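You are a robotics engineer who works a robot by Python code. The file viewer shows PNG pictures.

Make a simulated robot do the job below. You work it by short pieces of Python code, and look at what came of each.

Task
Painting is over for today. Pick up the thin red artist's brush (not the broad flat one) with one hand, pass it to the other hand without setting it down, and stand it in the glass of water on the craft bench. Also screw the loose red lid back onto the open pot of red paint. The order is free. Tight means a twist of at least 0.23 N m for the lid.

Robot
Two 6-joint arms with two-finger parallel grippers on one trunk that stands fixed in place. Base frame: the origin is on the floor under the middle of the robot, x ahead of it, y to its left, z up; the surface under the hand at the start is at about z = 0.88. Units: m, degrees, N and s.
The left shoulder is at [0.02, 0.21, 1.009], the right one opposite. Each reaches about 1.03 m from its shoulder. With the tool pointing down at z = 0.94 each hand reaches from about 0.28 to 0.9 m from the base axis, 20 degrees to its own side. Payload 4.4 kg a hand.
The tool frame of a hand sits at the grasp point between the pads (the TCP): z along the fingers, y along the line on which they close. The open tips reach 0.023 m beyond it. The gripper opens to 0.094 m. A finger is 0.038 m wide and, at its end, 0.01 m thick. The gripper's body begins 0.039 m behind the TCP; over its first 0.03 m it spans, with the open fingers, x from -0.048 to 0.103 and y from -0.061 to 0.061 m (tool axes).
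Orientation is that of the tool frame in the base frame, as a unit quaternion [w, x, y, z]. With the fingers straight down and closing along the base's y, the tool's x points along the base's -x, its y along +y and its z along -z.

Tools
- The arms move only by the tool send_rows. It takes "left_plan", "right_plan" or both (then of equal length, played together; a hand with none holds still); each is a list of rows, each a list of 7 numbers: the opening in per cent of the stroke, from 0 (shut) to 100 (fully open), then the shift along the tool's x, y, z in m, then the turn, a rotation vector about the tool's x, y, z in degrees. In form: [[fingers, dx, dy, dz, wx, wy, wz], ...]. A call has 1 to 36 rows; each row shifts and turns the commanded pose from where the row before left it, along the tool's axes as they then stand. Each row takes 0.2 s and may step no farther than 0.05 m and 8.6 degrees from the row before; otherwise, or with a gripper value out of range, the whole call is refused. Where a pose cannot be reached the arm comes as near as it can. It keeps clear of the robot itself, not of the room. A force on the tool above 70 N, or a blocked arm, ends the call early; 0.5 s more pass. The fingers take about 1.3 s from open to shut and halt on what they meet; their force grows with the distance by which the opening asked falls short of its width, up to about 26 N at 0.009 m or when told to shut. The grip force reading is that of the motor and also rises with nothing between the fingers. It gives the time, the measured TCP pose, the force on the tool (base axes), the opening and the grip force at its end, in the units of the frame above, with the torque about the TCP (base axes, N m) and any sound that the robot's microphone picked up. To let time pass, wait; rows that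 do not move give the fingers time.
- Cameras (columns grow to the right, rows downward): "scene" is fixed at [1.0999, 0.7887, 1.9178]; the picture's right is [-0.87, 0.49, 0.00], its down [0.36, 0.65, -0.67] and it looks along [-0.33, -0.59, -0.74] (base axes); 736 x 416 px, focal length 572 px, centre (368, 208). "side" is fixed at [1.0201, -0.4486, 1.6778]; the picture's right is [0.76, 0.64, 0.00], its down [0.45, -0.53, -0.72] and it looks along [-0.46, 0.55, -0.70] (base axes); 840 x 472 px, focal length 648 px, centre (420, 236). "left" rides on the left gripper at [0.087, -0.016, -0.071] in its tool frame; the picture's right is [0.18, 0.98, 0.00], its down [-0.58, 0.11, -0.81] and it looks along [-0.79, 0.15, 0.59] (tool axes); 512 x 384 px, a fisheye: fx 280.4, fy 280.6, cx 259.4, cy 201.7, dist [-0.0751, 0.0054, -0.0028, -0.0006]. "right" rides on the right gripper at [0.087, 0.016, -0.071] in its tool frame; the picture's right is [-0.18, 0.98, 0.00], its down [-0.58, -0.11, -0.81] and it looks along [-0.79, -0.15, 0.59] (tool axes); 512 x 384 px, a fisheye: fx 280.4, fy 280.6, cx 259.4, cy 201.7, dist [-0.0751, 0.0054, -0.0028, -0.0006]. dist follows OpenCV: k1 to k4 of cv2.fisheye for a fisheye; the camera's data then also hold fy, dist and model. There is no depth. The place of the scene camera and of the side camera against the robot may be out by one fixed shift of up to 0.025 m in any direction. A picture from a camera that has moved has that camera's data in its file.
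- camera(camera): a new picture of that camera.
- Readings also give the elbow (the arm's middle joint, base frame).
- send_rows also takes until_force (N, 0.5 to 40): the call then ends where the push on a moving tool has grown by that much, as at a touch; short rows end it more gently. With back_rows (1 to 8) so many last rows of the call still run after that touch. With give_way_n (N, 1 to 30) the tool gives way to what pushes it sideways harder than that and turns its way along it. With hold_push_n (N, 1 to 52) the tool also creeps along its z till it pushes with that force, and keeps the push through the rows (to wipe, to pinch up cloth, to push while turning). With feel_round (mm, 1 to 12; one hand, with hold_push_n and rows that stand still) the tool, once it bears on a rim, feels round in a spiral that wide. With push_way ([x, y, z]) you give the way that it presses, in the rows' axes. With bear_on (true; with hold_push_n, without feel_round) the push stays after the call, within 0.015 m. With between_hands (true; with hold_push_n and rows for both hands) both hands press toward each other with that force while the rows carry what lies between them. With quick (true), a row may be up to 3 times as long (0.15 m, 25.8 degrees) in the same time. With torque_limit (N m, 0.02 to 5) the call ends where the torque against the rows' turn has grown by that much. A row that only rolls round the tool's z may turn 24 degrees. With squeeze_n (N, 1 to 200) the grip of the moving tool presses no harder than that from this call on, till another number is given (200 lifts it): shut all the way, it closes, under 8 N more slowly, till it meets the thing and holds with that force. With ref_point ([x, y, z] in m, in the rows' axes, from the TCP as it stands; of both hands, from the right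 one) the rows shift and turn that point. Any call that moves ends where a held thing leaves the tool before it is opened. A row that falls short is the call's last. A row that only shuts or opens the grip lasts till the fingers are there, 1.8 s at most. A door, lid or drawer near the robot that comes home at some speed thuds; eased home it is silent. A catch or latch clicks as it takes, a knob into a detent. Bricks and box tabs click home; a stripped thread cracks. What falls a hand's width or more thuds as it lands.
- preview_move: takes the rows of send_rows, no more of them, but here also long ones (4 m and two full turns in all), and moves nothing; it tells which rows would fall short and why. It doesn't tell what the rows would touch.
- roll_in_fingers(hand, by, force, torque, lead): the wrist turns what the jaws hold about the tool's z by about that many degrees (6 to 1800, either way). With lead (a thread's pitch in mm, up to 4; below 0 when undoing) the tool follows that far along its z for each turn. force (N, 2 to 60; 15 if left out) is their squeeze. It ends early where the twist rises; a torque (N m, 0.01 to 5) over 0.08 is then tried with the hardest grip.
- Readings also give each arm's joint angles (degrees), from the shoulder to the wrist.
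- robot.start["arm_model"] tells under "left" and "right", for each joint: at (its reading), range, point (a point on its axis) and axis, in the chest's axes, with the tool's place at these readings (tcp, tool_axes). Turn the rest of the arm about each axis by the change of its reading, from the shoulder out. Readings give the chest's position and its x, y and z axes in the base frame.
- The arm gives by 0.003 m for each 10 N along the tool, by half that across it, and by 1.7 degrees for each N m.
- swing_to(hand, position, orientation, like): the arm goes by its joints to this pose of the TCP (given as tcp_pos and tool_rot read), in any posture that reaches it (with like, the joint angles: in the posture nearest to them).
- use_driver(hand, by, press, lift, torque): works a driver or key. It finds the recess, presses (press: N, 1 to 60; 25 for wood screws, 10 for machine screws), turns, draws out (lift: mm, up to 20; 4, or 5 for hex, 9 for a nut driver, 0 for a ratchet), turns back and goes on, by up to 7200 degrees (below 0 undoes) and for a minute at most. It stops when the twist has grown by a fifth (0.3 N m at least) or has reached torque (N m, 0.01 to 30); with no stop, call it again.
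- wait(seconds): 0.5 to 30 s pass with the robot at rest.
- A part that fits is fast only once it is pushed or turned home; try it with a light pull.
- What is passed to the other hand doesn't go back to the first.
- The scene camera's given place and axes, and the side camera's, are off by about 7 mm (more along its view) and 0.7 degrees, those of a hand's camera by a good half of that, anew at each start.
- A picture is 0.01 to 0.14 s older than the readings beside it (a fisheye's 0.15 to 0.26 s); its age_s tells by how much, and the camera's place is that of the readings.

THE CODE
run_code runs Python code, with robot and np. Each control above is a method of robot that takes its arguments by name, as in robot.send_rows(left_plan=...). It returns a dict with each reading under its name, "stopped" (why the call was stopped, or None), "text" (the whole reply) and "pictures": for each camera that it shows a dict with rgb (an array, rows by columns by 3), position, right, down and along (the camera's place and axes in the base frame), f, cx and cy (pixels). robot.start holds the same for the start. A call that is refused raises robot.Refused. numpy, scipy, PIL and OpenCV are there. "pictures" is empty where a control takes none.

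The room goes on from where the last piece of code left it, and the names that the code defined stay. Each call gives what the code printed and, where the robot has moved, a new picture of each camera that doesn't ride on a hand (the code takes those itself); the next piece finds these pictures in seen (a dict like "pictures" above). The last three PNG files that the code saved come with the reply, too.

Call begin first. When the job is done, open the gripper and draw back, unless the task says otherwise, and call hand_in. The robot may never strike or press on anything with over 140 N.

Request:
begin()

```text
The code runs in /workdir/runs/start0.
time_s: 0.0
left_tcp_pos: [0.5481, 0.1834, 1.2677]
left_tool_rot: [0.001, 0.0, 1.0, -0.001]
left_contact_force: [0.1, 0.8, -0.2]
left_moment: [-0.02, 0.03, -0.01]
left_gripper_width: 0.094
left_grasp_force: 0.1
left_joint angles: [-25.2, 17.2, 0.0, 87.7, -18.1, 84.1, 28.4]
left_elbow: [0.1817, 0.2877, 1.4408]
right_tcp_pos: [0.6721, -0.2687, 1.1838]
right_tool_rot: [-0.001, -0.001, 1.0, 0.0]
right_contact_force: [0.5, 0.9, 0.3]
right_moment: [-0.01, 0.0, 0.0]
right_gripper_width: 0.094
right_grasp_force: 0.1
right_joint angles: [-11.5, 31.3, 0.0, 72.8, -19.9, 80.7, 15.6]
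right_elbow: [0.2913, -0.2871, 1.381]
chest position: [-0.0009, 0.0005, 1.0084]
chest axes: [[1.0, 0.0, 0.0], [0.0, 1.0, 0.0], [0.0, 0.0, 1.0]]
at 0 s; pictures: scene, side
```

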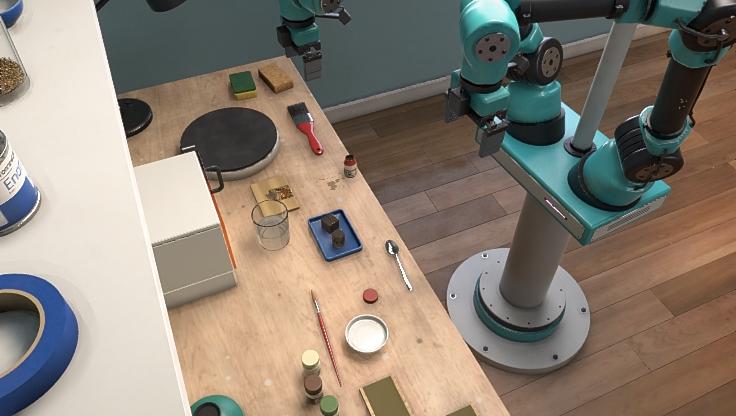

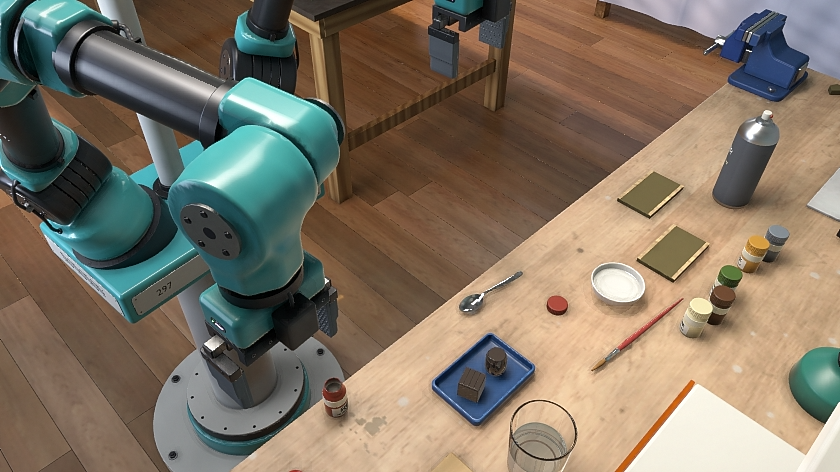

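```python
import json
from PIL import Image
print(robot.start.keys())
print(robot.start["arm_model"])
for k,v in robot.start["pictures"].items():
    print(k,{a:b for a,b in v.items() if a!='rgb'})
def save(p,name,scale=1,crop=None):
    im=Image.fromarray(np.asarray(p['rgb'],dtype=np.uint8))
    if crop: im=im.crop(crop)
    if scale!=1: im=im.resize((int(im.width*scale),int(im.height*scale)),Image.LANCZOS)
    im.save(name)
r=robot.camera(camera="left"); pl=r['pictures']['left']; print({a:b for a,b in pl.items() if a!='rgb'})
r=robot.camera(camera="right"); pr=r['pictures']['right']; print({a:b for a,b in pr.items() if a!='rgb'})
save(pl,'l.png',2); save(pr,'r.png',2)
print(r['text'])
```

```text
dict_keys(['stopped', 'text', 'time_s', 'left_tcp_pos', 'left_tool_rot', 'left_contact_force', 'left_moment', 'left_gripper_width', 'left_grasp_force', 'left_joint angles', 'left_elbow', 'right_tcp_pos', 'right_tool_rot', 'right_contact_force', 'right_moment', 'right_gripper_width', 'right_grasp_force', 'right_joint angles', 'right_elbow', 'chest position', 'chest axes', 'pictures', 'arm_model'])
{'left': {'at': [-25.16, 17.18, 0.0, 87.73, -18.12, 84.1, 28.45], 'range': [[-129.0, 129.0], [-84.0, 118.0], [0.0, 0.0], [2.0, 147.0], [-164.0, 164.0], [-115.0, 115.0], [-172.0, 172.0]], 'point': [[0.02, 0.1484, -0.1677], [0.02, 0.2096, 0.0], [0.0575, 0.239, 0.1319], [0.1805, 0.2878, 0.4341], [0.2937, 0.241, 0.4609], [0.5477, 0.1837, 0.4355], [0.5477, 0.1835, 0.3655]], 'axis': [[0.0, 0.3429, 0.9394], [0.4252, 0.8502, -0.3104], [0.0, 0.0, 0.0], [0.4252, 0.8502, -0.3104], [-0.8746, 0.4742, 0.1008], [0.4766, 0.8791, -0.0009], [-0.0013, 0.0018, 1.0]], 'slides': [False, False, False, False, False, False, False], 'tcp': [0.5479, 0.1833, 0.2585], 'tool_axes': [[-1.0, 0.0002, -0.0013], [0.0002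, 1.0, -0.0018], [0.0013, -0.0018, -1.0]]}, 'right': {'at': [-11.53, 31.29, 0.0, 72.78, -19.89, 80.68, 15.59], 'range': [[-129.0, 129.0], [-84.0, 118.0], [0.0, 0.0], [2.0, 147.0], [-164.0, 164.0], [-115.0, 115.0], [-172.0, 172.0]], 'point': [[0.02, -0.1484, -0.1677], [0.02, -0.2096, 0.0], [0.0914, -0.2371, 0.1176], [0.2923, -0.2872, 0.3744], [0.4147, -0.2675, 0.3933], [0.6731, -0.2686, 0.3525], [0.6731, -0.2686, 0.2825]], 'axis': [[0.0, 0.3429, -0.9394], [-0.1999, 0.9204, 0.336], [0.0, 0.0, 0.0], [-0.1999, 0.9204, 0.336], [0.9505, 0.2655, -0.1619], [-0.269, 0.9631, 0.0002], [0.0001, 0.0002, -1.0]], 'slides': [False, False, False, False, False, False, False], 'tcp': [0.6731, -0.2686, 0.1755], 'tool_axes': [[-1.0, -0.0002, -0.0001], [-0.0002, 1.0, 0.0002], [0.0001, 0.0002, -1.0]]}}
scene {'position': array([1.0999, 0.7887, 1.9178]), 'right': array([-0.8729,  0.4879,  0.    ]), 'down': array([ 0.362 ,  0.6475, -0.6706]), 'along': array([-0.3272, -0.5853, -0.7418]), 'f': 571.5, 'cx': 368.0, 'cy': 208.0, 'age_s': 0.074}
right {'position': array([ 0.5861, -0.2523,  1.2533]), 'right': array([1.846e-01, 9.828e-01, 8.000e-04]), 'down': array([ 0.5806, -0.1098,  0.8067]), 'along': array([ 0.793 , -0.1484, -0.5909]), 'f': 280.4, 'cx': 259.4, 'cy': 201.7, 'fy': 280.6, 'dist': array([-0.0751,  0.0054, -0.0028, -0.0006]), 'model': 'fisheye', 'age_s': 0.228}
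left {'position': array([0.4622, 0.1663, 1.3389]), 'right': array([-0.185 ,  0.9828, -0.0021]), 'down': array([0.5816, 0.1112, 0.8059]), 'along': array([ 0.7922,  0.1478, -0.592 ]), 'f': 280.4, 'cx': 259.4, 'cy': 201.7, 'fy': 280.6, 'dist': array([-0.0751,  0.0054, -0.0028, -0.0006]), 'model': 'fisheye', 'age_s': 0.175}
side {'position': array([ 1.0201, -0.4486,  1.6778]), 'right': array([0.7647, 0.6444, 0.    ]), 'down': array([ 0.4482, -0.5319, -0.7184]), 'along': array([-0.463 ,  0.5494, -0.6956]), 'f': 648.4, 'cx': 420.0, 'cy': 236.0, 'age_s': 0.096}
{'position': array([0.4622, 0.1663, 1.3389]), 'right': array([-0.185 ,  0.9828, -0.0021]), 'down': array([0.5816, 0.1112, 0.8059]), 'along': array([ 0.7922,  0.1478, -0.592 ]), 'f': 280.4, 'cx': 259.4, 'cy': 201.7, 'fy': 280.6, 'dist': array([-0.0751,  0.0054, -0.0028, -0.0006]), 'model': 'fisheye', 'age_s': 0.175}
{'position': array([ 0.5861, -0.2523,  1.2533]), 'right': array([1.846e-01, 9.828e-01, 8.000e-04]), 'down': array([ 0.5806, -0.1098,  0.8067]), 'along': array([ 0.793 , -0.1484, -0.5909]), 'f': 280.4, 'cx': 259.4, 'cy': 201.7, 'fy': 280.6, 'dist': array([-0.0751,  0.0054, -0.0028, -0.0006]), 'model': 'fisheye', 'age_s': 0.228}
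taken
at 0 s; pictures: l.png, r.png
```

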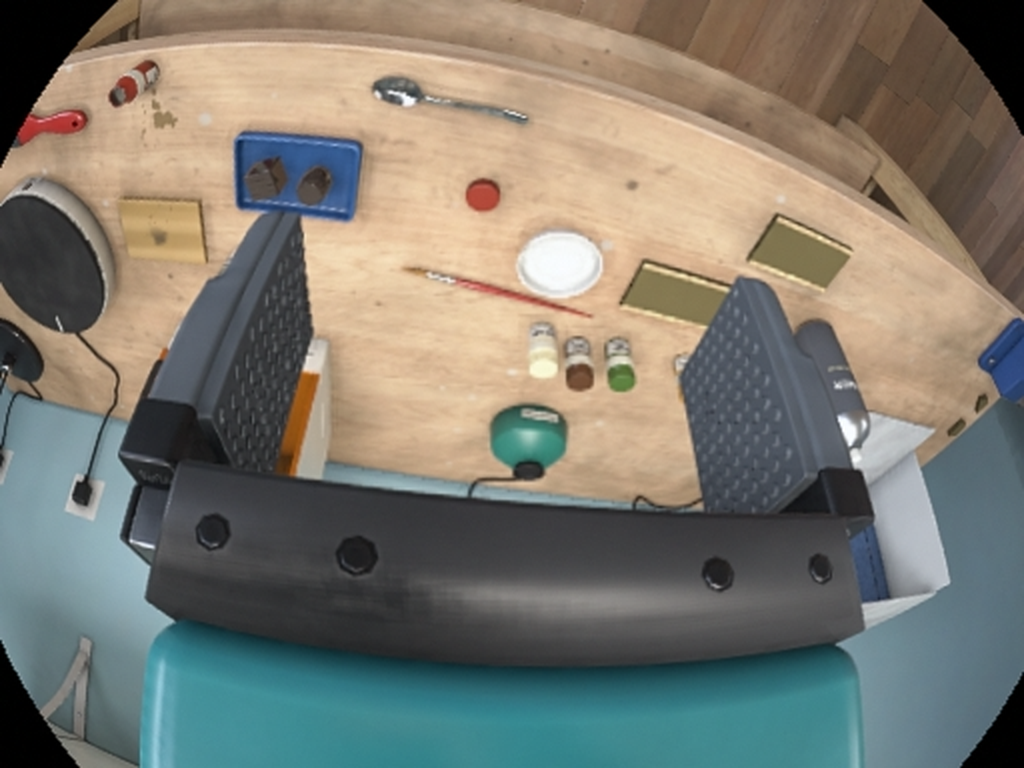

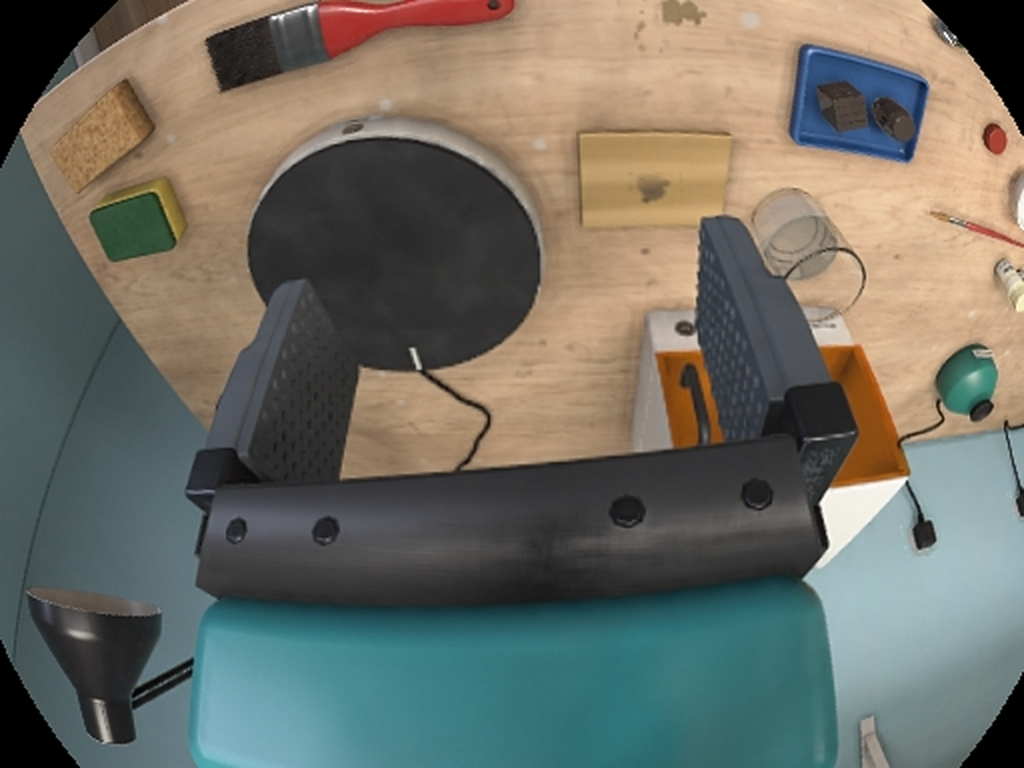

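```python
import cv2
from scipy.spatial.transform import Rotation as Rot
def ray(p,u,v):
    if p.get('model')=='fisheye':
        K=np.array([[p['f'],0,p['cx']],[0,p['fy'],p['cy']],[0,0,1]])
        xd=(u-p['cx'])/p['f']; yd=(v-p['cy'])/p['fy']
        td=np.hypot(xd,yd); k=p['dist']; t=td
        for _ in range(30):
            f=t*(1+k[0]*t**2+k[1]*t**4+k[2]*t**6+k[3]*t**8)-td
            df=1+3*k[0]*t**2+5*k[1]*t**4+7*k[2]*t**6+9*k[3]*t**8
            t-=f/df
        s=np.sin(t)/max(td,1e-9)
        d=np.array([xd*s,yd*s,np.cos(t)])
    else:
        d=np.array([(u-p['cx'])/p['f'],(v-p['cy'])/p['f'],1.0])
    w=d[0]*np.array(p['right'])+d[1]*np.array(p['down'])+d[2]*np.array(p['along'])
    return np.array(p['position']),w/np.linalg.norm(w)
def proj(p,X):
    d=np.array(X)-np.array(p['position'])
    x,y,z=d@p['right'],d@p['down'],d@p['along']
    if p.get('model')=='fisheye':
        r=np.hypot(x,y); t=np.arctan2(r,z); k=p['dist']
        td=t*(1+k[0]*t**2+k[1]*t**4+k[2]*t**6+k[3]*t**8)
        return np.array([p['cx']+p['f']*td*x/max(r,1e-9),p['cy']+p['fy']*td*y/max(r,1e-9)])
    return np.array([p['cx']+p['f']*x/z,p['cy']+p['f']*y/z])
def onz(p,u,v,z):
    o,d=ray(p,u,v); return o+d*(z-o[2])/d[2]
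def tri(obs):
    A=np.zeros((3,3));b=np.zeros(3);rs=[]
    for p,u,v in obs:
        o,d=ray(p,u,v);M=np.eye(3)-np.outer(d,d);A+=M;b+=M@o;rs.append((o,M))
    X=np.linalg.solve(A,b)
    return X,[round(float(np.linalg.norm(M@(X-o))),4) for o,M in rs]
np.set_printoptions(precision=4,suppress=True)
S0=robot.start['pictures']['scene'];D0=robot.start['pictures']['side']
print('lid',tri([(S0,370,295),(D0,557,303),(pl,241.5,97.5),(pr,497.5,69)]))
print('pot top',tri([(S0,350,160),(D0,334,386),(pl,59,48.5)]))
print('bristle',tri([(S0,311,291),(D0,591,370),(pl,202,134.5),(pr,465,106)]))
print('end',tri([(S0,341,386),(D0,683,298),(pl,296,158)]))
print('glass top',tri([(S0,269,212),(D0,543,428),(pr,412,142)]))
save(S0,'a.png',4,(230,130,430,400)); save(D0,'b.png',3,(300,240,740,472))
```

```text
lid (array([0.7576, 0.1903, 0.8771]), [0.0029, 0.0132, 0.0058, 0.0077])
pot top (array([ 0.6206, -0.159 ,  0.9342]), [0.0066, 0.0049, 0.0103])
bristle (array([0.8633, 0.1171, 0.8752]), [0.0035, 0.0114, 0.0033, 0.0087])
end (array([0.9059, 0.3415, 0.8732]), [0.0036, 0.0071, 0.0071])
glass top (array([ 0.8757, -0.0568,  0.9642]), [0.0045, 0.0105, 0.0099])
at 0 s; pictures: a.png, b.png
```

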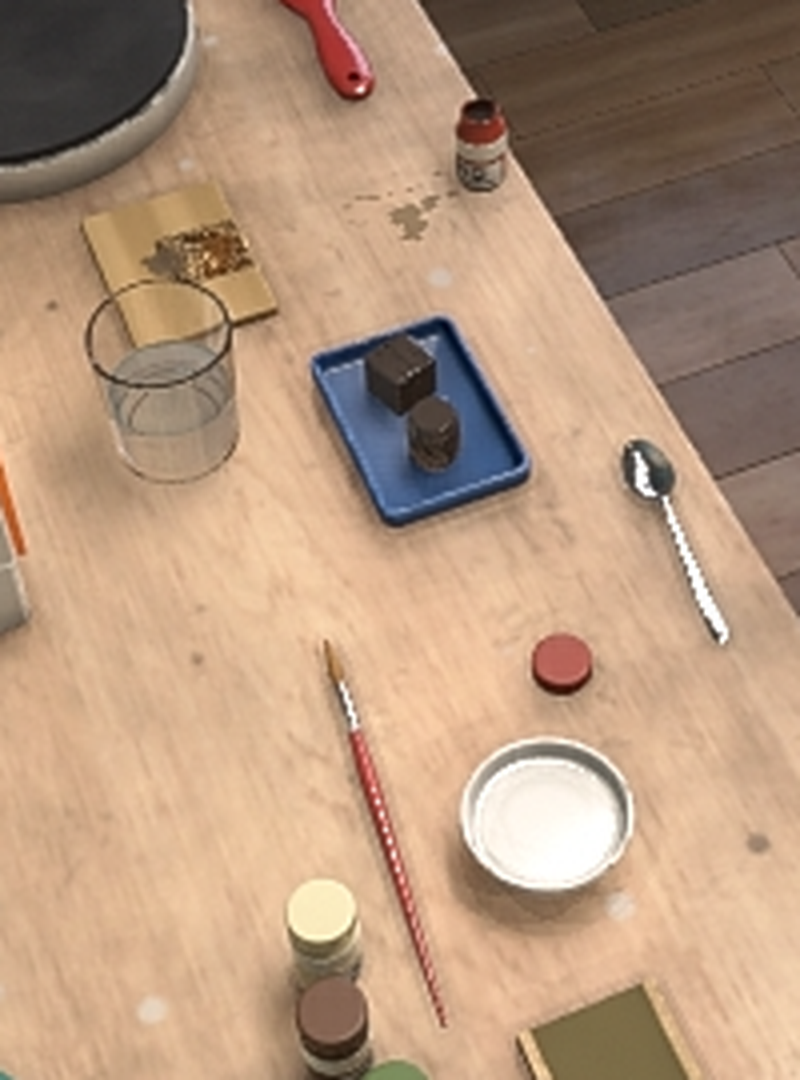

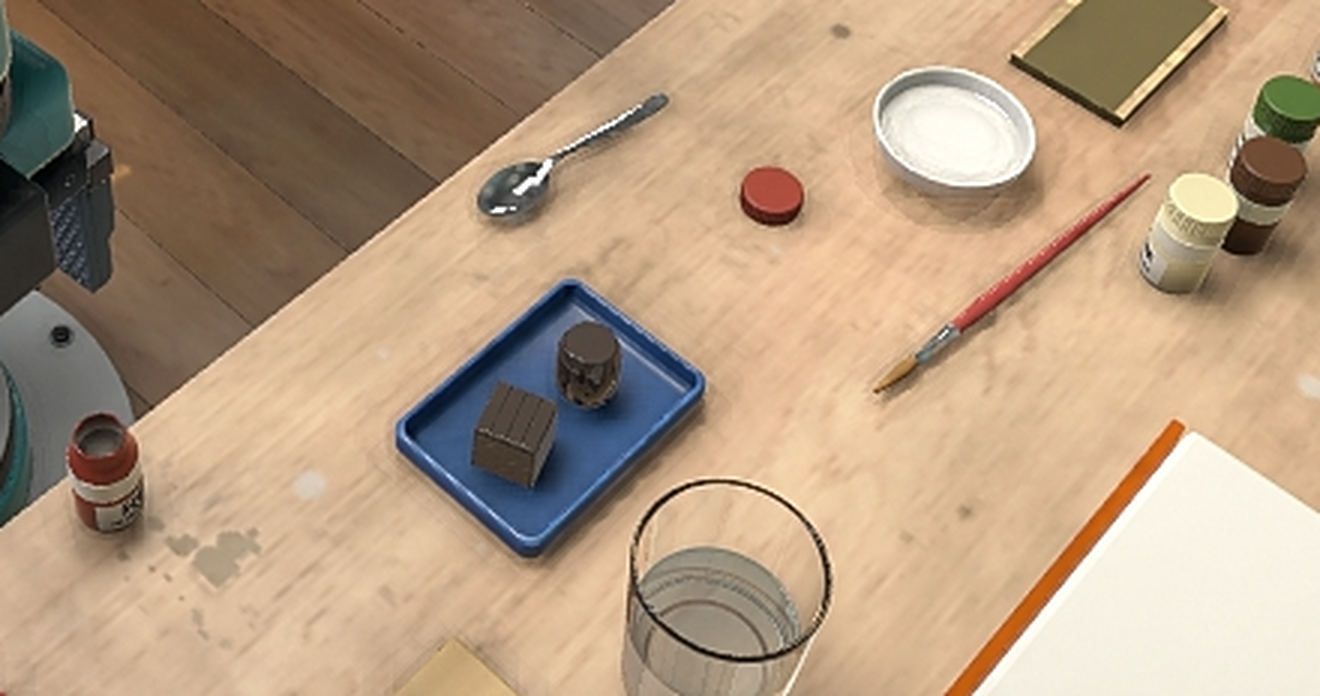

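```python
from scipy.optimize import least_squares
ST={}
def upd(r):
    for k,v in r.items():
        if k not in('pictures','text'): ST[k]=v
    return r
upd(robot.start)
def q2R(q): return Rot.from_quat([q[1],q[2],q[3],q[0]]).as_matrix()
def R2q(R):
    x,y,z,w=Rot.from_matrix(R).as_quat(); return [float(w),float(x),float(y),float(z)]
def pose(h): return np.array(ST[h+'_tcp_pos'],float),q2R(ST[h+'_tool_rot'])
GR={'left':100.,'right':100.}
def Rz(a): return Rot.from_euler('z',a,degrees=True).as_matrix()
def Ry(a): return Rot.from_euler('y',a,degrees=True).as_matrix()
def Rx(a): return Rot.from_euler('x',a,degrees=True).as_matrix()
DOWN=np.diag([-1.,1,-1])
def mkrows(p0,R0,p1,R1,g,step=0.03,astep=6,n=None,ease=True):
    rv=Rot.from_matrix(R0.T@R1).as_rotvec()
    if n is None:
        n=max(1,int(np.ceil(max(np.linalg.norm(p1-p0)/step,np.degrees(np.linalg.norm(rv))/astep))))
    w=np.ones(n)
    if ease and n>=3: w=np.r_[0.5,np.ones(n-1),0.5]
    s=np.r_[0,np.cumsum(w)/w.sum()]
    rows=[]
    for i in range(len(w)):
        Ri=R0@Rot.from_rotvec(rv*s[i]).as_matrix()
        d=Ri.T@((p1-p0)*(s[i+1]-s[i]))
        rows.append([float(g)]+[float(x) for x in d]+[float(x) for x in np.degrees(rv*(s[i+1]-s[i]))])
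    return rows
def show(h):
    p,R=pose(h)
    print(h,'p',p,'z',R[:,2],'y',R[:,1],'F',ST[h+'_contact_force'],'M',ST[h+'_moment'],'w',ST[h+'_gripper_width'],'g',ST[h+'_grasp_force'],'J',ST[h+'_joint angles'])
def move(h,p1,R1=None,g=None,step=0.03,astep=6,quiet=False,**kw):
    p0,R0=pose(h)
    if R1 is None: R1=R0
    if g is not None: GR[h]=g
    rows=mkrows(p0,R0,np.array(p1,float),R1,GR[h],step,astep)
    for i in range(0,len(rows),36):
        r=upd(robot.send_rows(**{h+'_plan':rows[i:i+36]},**kw))
        if r['stopped']: print('STOPPED',r['stopped']); break
    if not quiet: show(h)
    return r
def prev(h,p1,R1=None):
    p0,R0=pose(h)
    if R1 is None: R1=R0
    rows=mkrows(p0,R0,np.array(p1,float),R1,GR[h],0.045,8,ease=False)
    if len(rows)>36: rows=mkrows(p0,R0,np.array(p1,float),R1,GR[h],n=36,ease=False)
    r=robot.preview_move(**{h+'_plan':rows}); print(r['text']); return r
def grip(h,g,n=1,**kw):
    GR[h]=g
    r=upd(robot.send_rows(**{h+'_plan':[[float(g),0,0,0,0,0,0]]*n},**kw)); show(h); return r
VIEWS={'left':[],'right':[]}
def cam(h):
    r=robot.camera(camera=h); p=r['pictures'][h]
    if h in VIEWS:
        p['tp'],p['tR']=pose(h); p['hand']=h; VIEWS[h].append(p)
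    return p
AM=robot.start['arm_model']; CH=np.array(robot.start['chest position'])
def fk(h,q):
    m=AM[h]; R=np.eye(3); t=np.zeros(3); pts=[]
    for i in range(7):
        a=np.array(m['axis'][i]); pt=np.array(m['point'][i])
        pts.append(R@pt+t+CH)
        if np.linalg.norm(a)<0.5: continue
        Ri=Rot.from_rotvec(a/np.linalg.norm(a)*np.radians(q[i]-m['at'][i])).as_matrix()
        t=R@(pt-Ri@pt)+t; R=R@Ri
    return R@np.array(m['tcp'])+t+CH,R@np.array(m['tool_axes']).T,pts
def ik(h,p,R,q0=None):
    m=AM[h]; idx=[0,1,3,4,5,6]
    q0=np.array(ST[h+'_joint angles'] if q0 is None else q0,float)
    lo=np.array([m['range'][i][0] for i in idx]);hi=np.array([m['range'][i][1] for i in idx])
    def f(x):
        q=np.zeros(7);q[idx]=x;pp,RR,_=fk(h,q)
        return np.r_[(pp-p)*1000,Rot.from_matrix(R.T@RR).as_rotvec()*200]
    s=least_squares(f,np.clip(q0[idx],lo+.1,hi-.1),bounds=(lo,hi))
    q=np.zeros(7);q[idx]=s.x
    return q.round(1),round(float(np.linalg.norm(s.fun)),2)
for h in('left','right'): print(fk(h,ST[h+'_joint angles'])[:2])
pl['tp'],pl['tR']=pose('left');pl['hand']='left';VIEWS['left'].append(pl)
pr['tp'],pr['tR']=pose('right');pr['hand']='right';VIEWS['right'].append(pr)
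print('lamp',ray(pr,48,310))
r=move('left',[0.74,0.19,1.06],DOWN); print(r['text']); print(r['pictures'].keys())
p=cam('left'); save(p,'l.png',2)
```

```text
(array([0.5471, 0.1833, 1.267 ]), array([[-1.    ,  0.0016,  0.0015],
       [ 0.0016,  1.    , -0.0022],
       [-0.0015, -0.0022, -1.    ]]))
(array([ 0.6721, -0.2684,  1.1836]), array([[-1.    ,  0.0003, -0.0009],
       [ 0.0003,  1.    , -0.0002],
       [ 0.0009, -0.0002, -1.    ]]))
lamp (array([ 0.5861, -0.2523,  1.2533]), array([ 0.5714, -0.8168, -0.0798]))
left p [0.742  0.1904 1.0588] z [ 0.    -0.002 -1.   ] y [ 0.     1.    -0.002] F [-0.1, 1.0, -0.7] M [-0.03, -0.02, 0.02] w 0.094 g 0.0 J [-12.8, 45.1, 0.0, 69.5, -20.6, 71.2, 20.5]
time_s: 2.7
left_tcp_pos: [0.742, 0.1904, 1.0588]
left_tool_rot: [0.0, 0.0, 1.0, -0.001]
left_contact_force: [-0.1, 1.0, -0.7]
left_moment: [-0.03, -0.02, 0.02]
left_gripper_width: 0.094
left_grasp_force: 0.0
left_joint angles: [-12.8, 45.1, 0.0, 69.5, -20.6, 71.2, 20.5]
left_elbow: [0.3693, 0.2374, 1.3209]
right_tcp_pos: [0.6721, -0.2687, 1.1838]
right_tool_rot: [-0.001, -0.001, 1.0, 0.0]
right_contact_force: [-0.6, 0.3, 0.6]
right_moment: [-0.01, 0.01, -0.03]
right_gripper_width: 0.094
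right_grasp_force: 0.0
right_joint angles: [-11.5, 31.3, 0.0, 72.8, -19.9, 80.7, 15.6]
right_elbow: [0.2913, -0.2871, 1.381]
left joints allow a turn about the tool's z of: [190.0, -150.0]
chest position: [-0.0009, 0.0005, 1.0084]
chest axes: [[1.0, 0.0001, 0.0], [-0.0001, 1.0, 0.0], [0.0, 0.0, 1.0]]
dict_keys([])
at 3 s; pictures: scene, side, l.png
```

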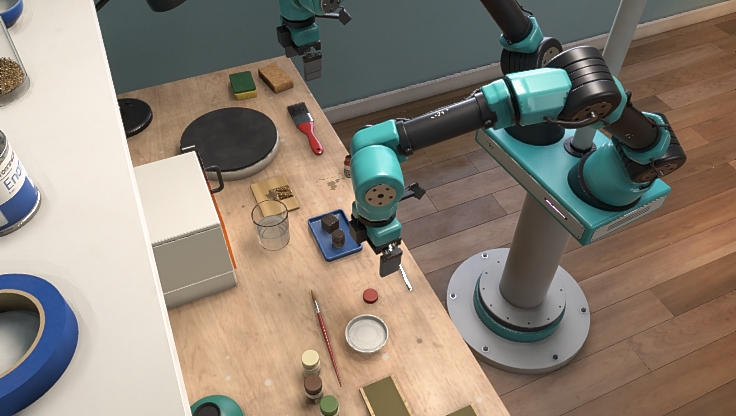

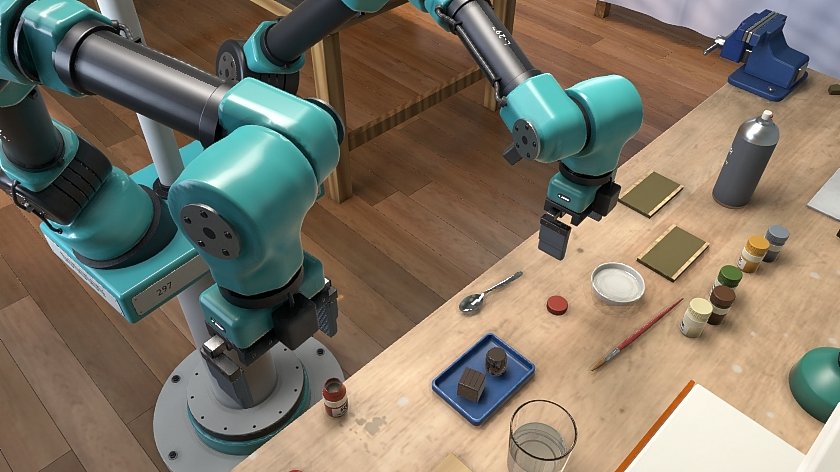

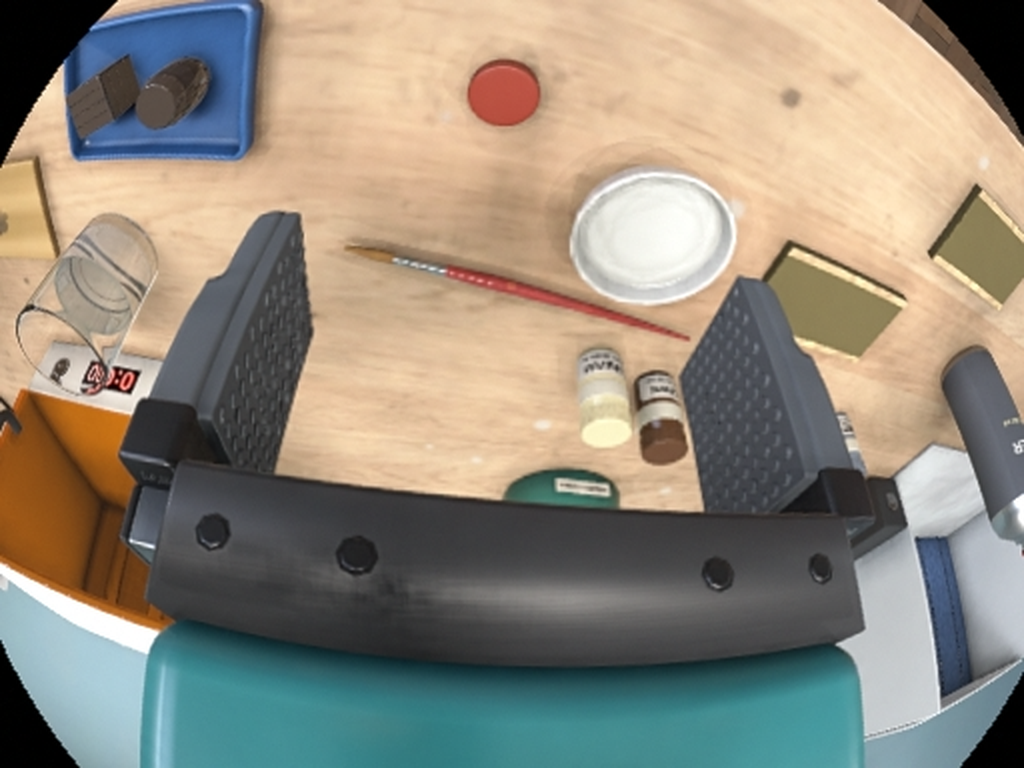

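```python
ims=[]
for P,R in [([0.72,0.19,1.0],DOWN),([0.76,0.17,1.02],Rz(45)@DOWN),([0.76,0.17,1.02],Rz(90)@DOWN),([0.70,0.17,1.04],Rz(0)@Ry(20)@DOWN),([0.76,0.17,1.02],Rz(-45)@DOWN),([0.76,0.15,1.02],Rz(-90)@DOWN),([0.68,0.02,1.06],Rz(-90)@DOWN)]:
    q,e=ik('left',np.array(P),R); print(q,e)
    if e>3: continue
    move('left',P,R,astep=8); robot.wait(seconds=0.5); upd(robot.wait(seconds=0.5))
    p=cam('left'); ims.append(p['rgb'])
def sheet(ims,name,nc=3):
    h,w=ims[0].shape[:2]; nr=(len(ims)+nc-1)//nc
    S=np.zeros((nr*h,nc*w,3),np.uint8)
    for i,m in enumerate(ims): S[i//nc*h:(i//nc+1)*h,i%nc*w:(i%nc+1)*w]=m
    Image.fromarray(S).save(name)
sheet(ims,'s.png')
```

```text
[-11.6  44.6   0.   79.6 -22.4  61.8  23.3] 0.0
left p [0.7181 0.1913 0.999 ] z [ 0.002 -0.002 -1.   ] y [ 0.     1.    -0.002] F [0.0, 0.3, -0.5] M [0.0, -0.02, -0.02] w 0.094 g 0.0 J [-11.5, 44.2, 0.0, 80.5, -22.4, 61.3, 23.4]
[-12.9  49.9   0.   66.7 -20.9  69.4  66.4] 0.0
left p [0.7583 0.1682 1.0205] z [-0.0023  0.0055 -1.    ] y [-0.7043  0.7099  0.0055] F [-0.1, -0.2, -0.3] M [0.0, -0.01, -0.01] w 0.094 g 0.0 J [-13.1, 49.8, 0.0, 66.9, -21.2, 69.7, 66.5]
[-12.9  49.9   0.   66.7 -20.9  69.4 111.4] 0.0
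left p [0.7621 0.1706 1.021 ] z [-0.0028  0.     -1.    ] y [-1.      0.      0.0028] F [0.4, 0.0, 0.2] M [0.0, -0.07, 0.0] w 0.094 g 0.0 J [-12.9, 50.1, 0.0, 66.2, -20.9, 69.8, 111.3]
[-13.4  49.9   0.   64.1 -13.6  90.8  19.7] 0.0
left p [0.6984 0.1683 1.039 ] z [-0.3389 -0.0003 -0.9408] y [-0.002   1.      0.0003] F [0.0, -1.2, -0.3] M [0.03, -0.03, 0.01] w 0.094 g 0.1 J [-13.4, 49.5, 0.0, 65.0, -13.5, 89.9, 20.1]
[-12.9  49.9   0.   66.7 -20.9  69.4 -23.6] 0.0
left p [0.7607 0.1709 1.0205] z [-0.0008 -0.0018 -1.    ] y [ 0.7043  0.7099 -0.0018] F [0.0, -0.6, -0.8] M [-0.03, -0.02, -0.03] w 0.094 g 0.1 J [-12.8, 49.9, 0.0, 66.5, -20.7, 69.4, -23.7]
[-14.3  50.6   0.   66.2 -20.8  69.6 -67.3] 0.0
left p [0.76   0.1492 1.0196] z [ 0.0028  0.0028 -1.    ] y [ 1.     -0.0057  0.0028] F [0.4, -0.6, -0.9] M [-0.02, -0.01, -0.03] w 0.094 g 0.1 J [-14.3, 50.5, 0.0, 66.5, -20.9, 69.3, -67.4]
[-26.6  45.3   0.   78.1 -19.4  67.1 -54.1] 0.0
left p [0.6794 0.0205 1.0613] z [-0.0057  0.     -1.    ] y [ 1.      0.     -0.0057] F [0.8, 1.0, -0.1] M [0.0, -0.02, -0.01] w 0.094 g 0.0 J [-26.7, 45.2, 0.0, 78.0, -19.2, 67.5, -54.3]
at 23 s; pictures: scene, side, s.png
```

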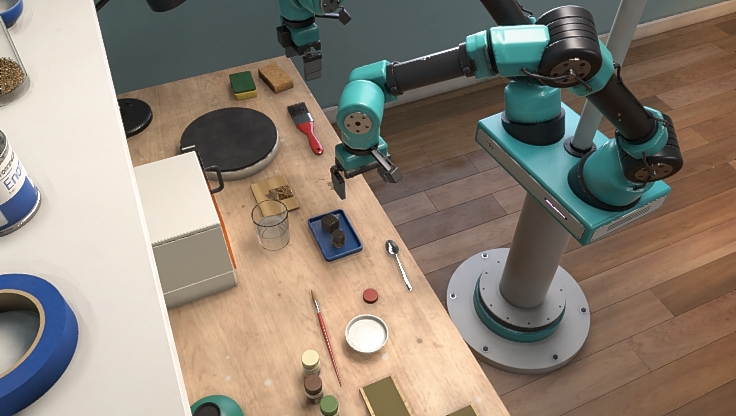

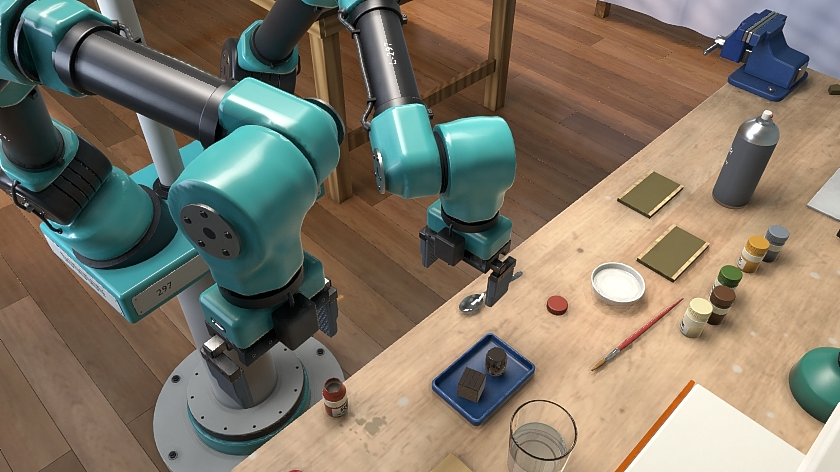

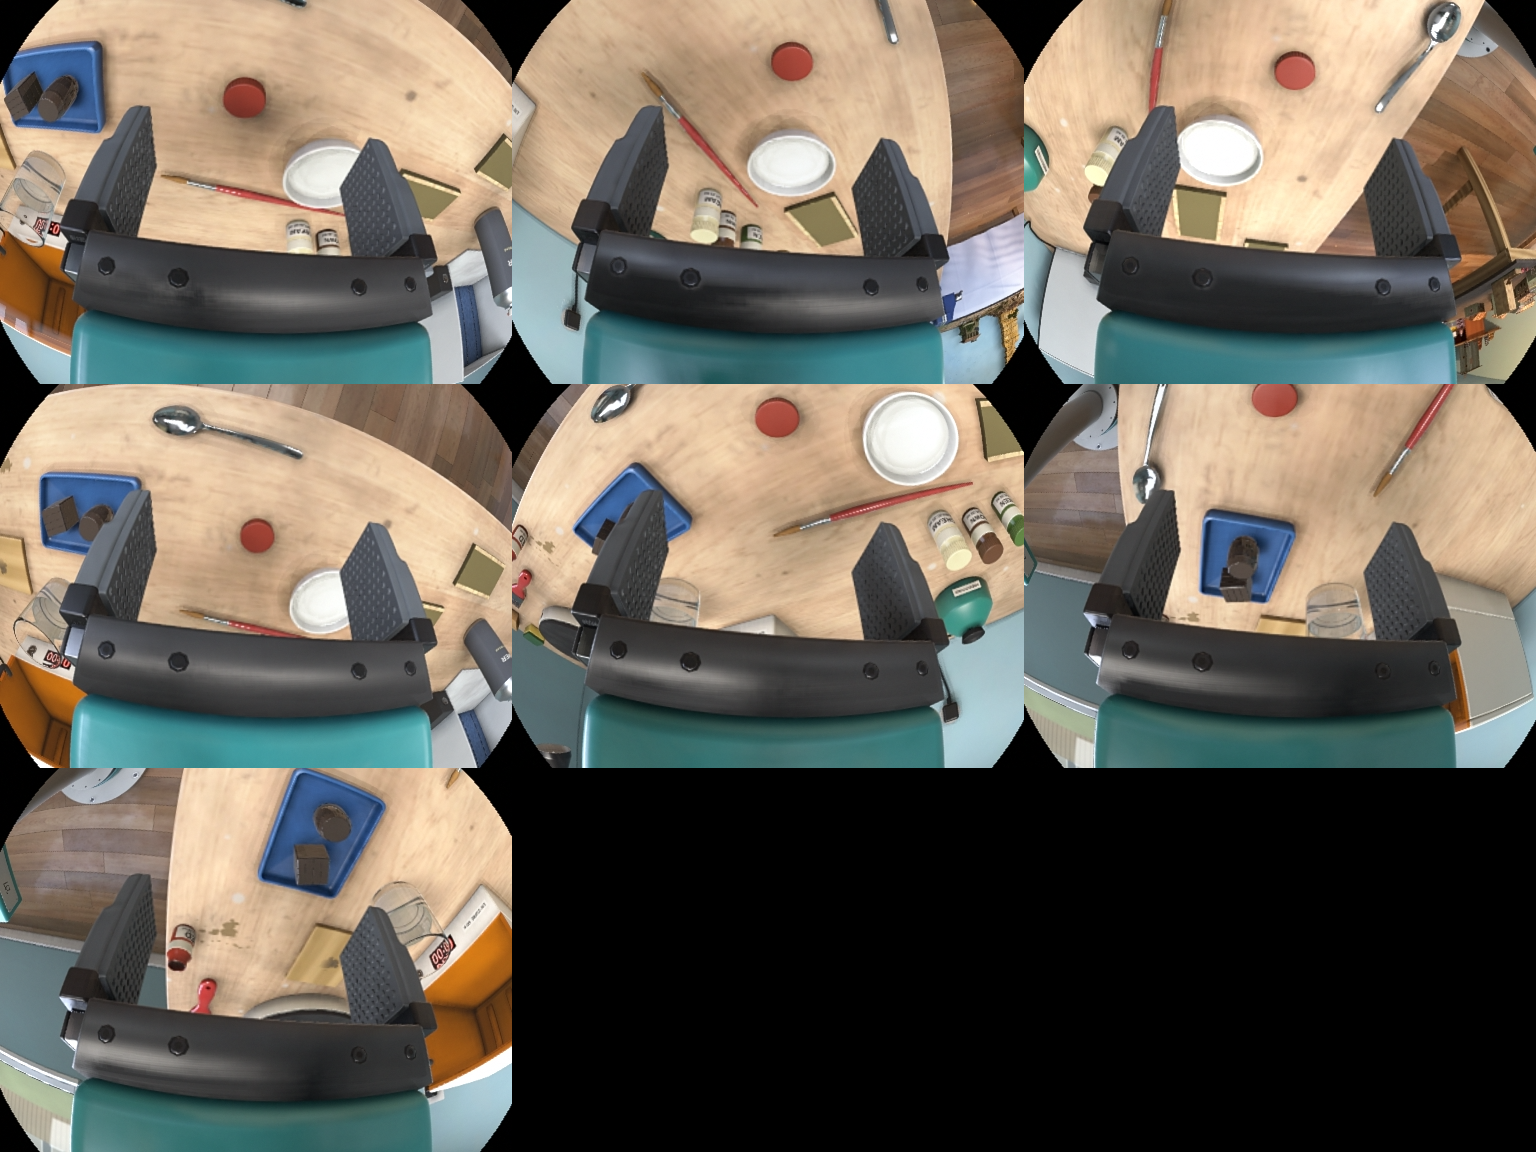

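```python
CAL={'left':np.zeros(6),'right':np.zeros(6),'scene':np.zeros(6),'side':np.zeros(6)}
def cor(p,c=None,name=None):
    if c is None: c=CAL[name or p['hand']]
    A=np.array([p['right'],p['down'],p['along']]).T
    U,_,Vt=np.linalg.svd(A);A=U@Vt
    B=A@Rot.from_rotvec(c[3:]).as_matrix()
    q=dict(p);q['position']=np.array(p['position'])+A@c[:3];q['right'],q['down'],q['along']=B.T
    return q
def projv(p,X):
    d=np.asarray(X)-p['position']
    x,y,z=d@p['right'],d@p['down'],d@p['along']
    if p.get('model')=='fisheye':
        r=np.maximum(np.hypot(x,y),1e-9); t=np.arctan2(r,z); k=p['dist']
        td=t*(1+k[0]*t**2+k[1]*t**4+k[2]*t**6+k[3]*t**8)
        td=np.where(t>1.35,10,td)
        return np.stack([p['cx']+p['f']*td*x/r,p['cy']+p['fy']*td*y/r],-1)
    return np.stack([p['cx']+p['f']*x/z,p['cy']+p['f']*y/z],-1)
def rayv(p,uv):
    uv=np.asarray(uv,float)
    if p.get('model')=='fisheye':
        xd=(uv[:,0]-p['cx'])/p['f']; yd=(uv[:,1]-p['cy'])/p['fy']
        td=np.maximum(np.hypot(xd,yd),1e-9); k=p['dist']; t=td.copy()
        for _ in range(8):
            t-=(t*(1+k[0]*t**2+k[1]*t**4+k[2]*t**6+k[3]*t**8)-td)/(1+3*k[0]*t**2+5*k[1]*t**4+7*k[2]*t**6+9*k[3]*t**8)
        d=np.stack([xd*np.sin(t)/td,yd*np.sin(t)/td,np.cos(t)],-1)
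    else:
        d=np.stack([(uv[:,0]-p['cx'])/p['f'],(uv[:,1]-p['cy'])/p['f'],np.ones(len(uv))],-1)
    w=d@np.array([p['right'],p['down'],p['along']]); return w/np.linalg.norm(w,axis=1)[:,None]
def onzv(p,uv,z):
    d=rayv(p,uv); return p['position']+d*((z-p['position'][2])/d[:,2])[:,None]
def gmask(h):
    m=np.ones((384,512),np.uint8)
    pts={'left':[(0,383),(0,330),(55,215),(95,135),(128,100),(156,100),(162,170),(145,230),(345,250),(335,180),(368,134),(390,136),(440,230),(445,330),(511,340),(511,383)],
         'right':[(0,383),(0,330),(85,290),(90,220),(135,134),(158,134),(186,180),(176,235),(355,215),(342,150),(345,102),(375,102),(432,195),(430,300),(511,340),(511,383)]}[h]
    cv2.fillPoly(m,[np.array(pts,np.int32)],0)
    yy,xx=np.mgrid[:384,:512]; m[np.hypot(xx-259,yy-202)>262]=0
    return m
def ortho(p,z,xr,yr,res=0.001):
    xs=np.arange(xr[0],xr[1],res);ys=np.arange(yr[0],yr[1],res)
    X,Y=np.meshgrid(xs,ys,indexing='ij');P=np.stack([X,Y,np.full_like(X,z)],-1)
    uv=projv(p,P).astype(np.float32)
    im=cv2.remap(np.asarray(p['rgb'],np.uint8),uv[...,0],uv[...,1],cv2.INTER_CUBIC)
    m0=gmask(p['hand']) if 'hand' in p else np.ones(p['rgb'].shape[:2],np.uint8)
    m=cv2.remap(m0,uv[...,0],uv[...,1],cv2.INTER_NEAREST)
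    return im,m,P
def matches(views,z,xr,yr,res=0.001,W=16,SR=10,thr=0.75):
    O=[]
    for p in views:
        im,m,P=ortho(p,z,xr,yr,res)
        f=im.astype(np.float32);s=f.sum(2)+1
        wood=(f[...,0]/s>0.355)&(f[...,0]/s<0.45)&(f[...,2]/s>0.22)&(s>330)
        g=np.log(cv2.cvtColor(im,cv2.COLOR_RGB2GRAY).astype(np.float32)+5)
        g=cv2.GaussianBlur(g,(0,0),1.2)-cv2.GaussianBlur(g,(0,0),5)
        mm=cv2.erode((m&wood).astype(np.uint8),np.ones((2*W+9,2*W+9),np.uint8),borderValue=0)
        O.append((g,mm))
    out=[]
    for i in range(len(views)):
        for j in range(i+1,len(views)):
            mm=O[i][1]&O[j][1]
            for a in range(W+SR,mm.shape[0]-W-SR,14):
                for b in range(W+SR,mm.shape[1]-W-SR,14):
                    if not mm[a,b]: continue
                    T=O[i][0][a-W:a+W+1,b-W:b+W+1];I=O[j][0][a-W-SR:a+W+SR+1,b-W-SR:b+W+SR+1]
                    c=cv2.matchTemplate(I,T,cv2.TM_CCOEFF_NORMED);k=np.unravel_index(c.argmax(),c.shape)
                    if c[k]<thr or min(k)==0 or max(k)==2*SR: continue
                    da=0.5*(c[k[0]-1,k[1]]-c[k[0]+1,k[1]])/(c[k[0]-1,k[1]]-2*c[k]+c[k[0]+1,k[1]])
                    db=0.5*(c[k[0],k[1]-1]-c[k[0],k[1]+1])/(c[k[0],k[1]-1]-2*c[k]+c[k[0],k[1]+1])
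                    Xi=P[a,b];Xj=Xi+res*np.array([k[0]-SR+da,k[1]-SR+db,0])
                    out.append((i,j,*projv(views[i],Xi),*projv(views[j],Xj)))
    return np.array(out)
def calib(raw,names,z0,xr,yr,fixz=None,SR=10):
    M=matches([cor(p,name=n) for p,n in zip(raw,names)],z0,xr,yr,SR=SR)
    un=sorted(set(names))
    pairs=sorted(set(map(tuple,M[:,:2].astype(int))))
    G=[(i,j,M[(M[:,0]==i)&(M[:,1]==j)]) for i,j in pairs]
    def f(x):
        z=x[0]; V=[cor(p,x[1+6*un.index(n):7+6*un.index(n)]) for p,n in zip(raw,names)]
        r=[((onzv(V[i],m[:,2:4],z)-onzv(V[j],m[:,4:6],z))[:,:2]).ravel()*1000 for i,j,m in G]
        r.append(x[1:]/np.tile([.004]*3+[.007]*3,len(un)))
        if fixz is not None: r.append([(z-fixz)*1e5])
        return np.concatenate(r)
    x0=np.r_[z0,np.concatenate([CAL[n] for n in un])]
    s=least_squares(f,x0,loss='soft_l1',f_scale=0.5,x_scale=0.001)
    print(len(M),'matches',len(pairs),'pairs; med before',np.median(abs(f(x0))),'after',np.median(abs(s.fun)),'z',s.x[0])
    for k,n in enumerate(un): CAL[n]=s.x[1+6*k:7+6*k]; print(n,CAL[n][:3],np.degrees(CAL[n][3:]))
    return s.x[0]
ZB=0.875
for it in range(3): ZB=calib(VIEWS['left'],['left']*len(VIEWS['left']),ZB,(0.6,1.0),(-0.2,0.45))
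sheet([ortho(cor(p),ZB,(0.55,1.0),(-0.2,0.45))[0] for p in VIEWS['left'][:6]],'s.png',2)
```

```text
2700 matches 34 pairs; med before 1.6783298701047444 after 0.5553245305922883 z 0.8855815277849808
left [0.0019 0.003  0.0013] [-0.0676 -0.4674  0.2732]
2529 matches 35 pairs; med before 0.545258536934573 after 0.5419672209623916 z 0.8856864445922855
left [0.002  0.003  0.0013] [-0.0664 -0.4657  0.2701]
2528 matches 35 pairs; med before 0.5441656559706382 after 0.5450612546654549 z 0.8856775458255902
left [0.002  0.003  0.0013] [-0.0665 -0.4657  0.2712]
at 23 s; pictures: s.png
```

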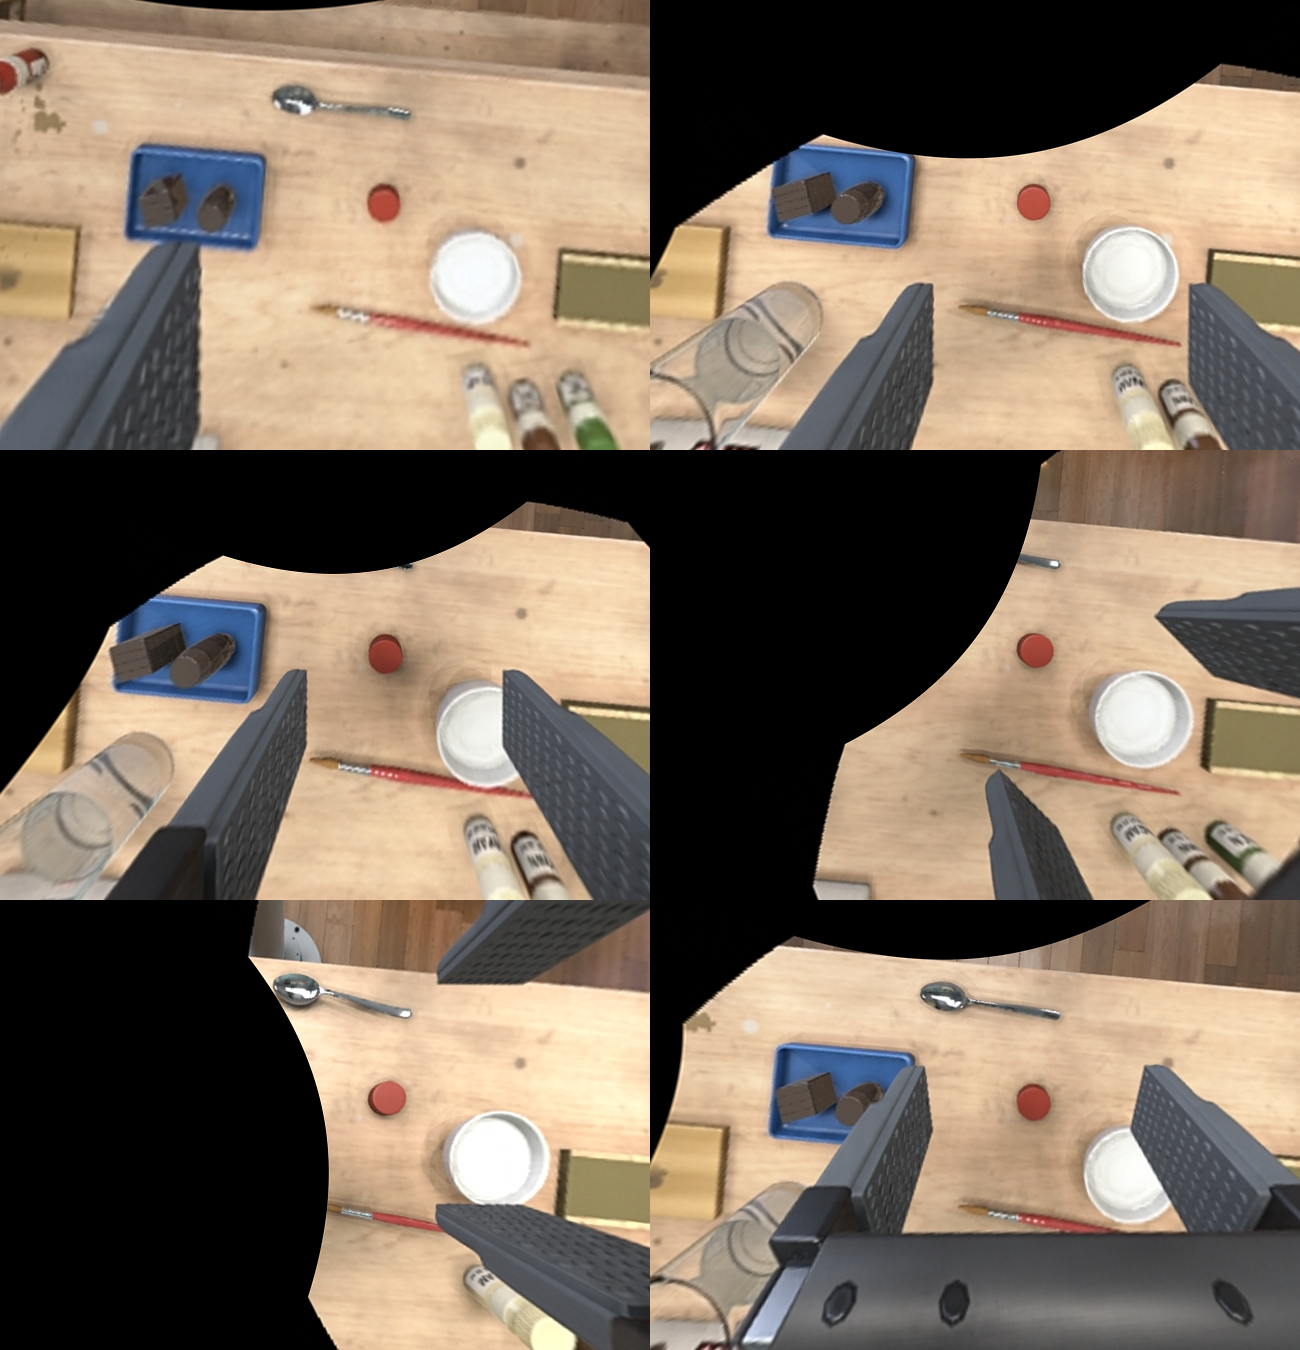

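```python
move('left',[0.66,0.25,1.10],DOWN,astep=8)
ims=[]
for P,R in [([0.62,-0.16,1.10],DOWN),([0.58,-0.16,1.01],DOWN),([0.62,-0.17,1.02],Rz(45)@DOWN),([0.62,-0.19,1.02],Rz(90)@DOWN),([0.60,-0.16,1.04],Ry(20)@DOWN),([0.62,-0.14,1.02],Rz(-45)@DOWN),([0.62,-0.13,1.02],Rz(-90)@DOWN),([0.76,-0.08,1.08],DOWN),([0.78,-0.12,1.10],Rz(45)@Ry(10)@DOWN)]:
    q,e=ik('right',np.array(P),R); print(q,e)
    if e>3: continue
    move('right',P,R,astep=8,quiet=True); upd(robot.wait(seconds=0.6))
    p=cam('right'); ims.append(p['rgb'])
sheet(ims,'s.png')
```

```text
left p [0.6588 0.2498 1.1004] z [ 0.006 -0.004 -1.   ] y [ 0.002  1.    -0.004] F [0.0, 0.0, -0.2] M [0.01, -0.02, -0.02] w 0.094 g 0.0 J [-10.8, 31.2, 0.0, 86.4, -21.3, 67.4, 19.9]
[-19.1  29.8   0.   93.8 -21.   64.7  29.5] 0.0
[-17.3  30.2   0.  108.8 -25.3  50.1  35.2] 0.0
[-15.7  33.1   0.  100.5 -23.9  54.4 -13.9] 0.0
[-13.9  32.4   0.  100.8 -24.2  54.4 -60.6] 0.0
[-16.2  37.5   0.   89.3 -12.6  78.8  25. ] 0.0
[-18.2  34.4   0.   99.9 -23.6  54.6  78.5] 0.0
[-19.1  34.8   0.   99.7 -23.4  54.7 124.2] 0.0
[-20.6  52.4   0.   57.1 -19.1  78.4  25.7] 0.0
[-18.6  60.7   0.   37.1 -23.2  98.  -25.2] 0.0
at 49 s; pictures: scene, side, s.png
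```

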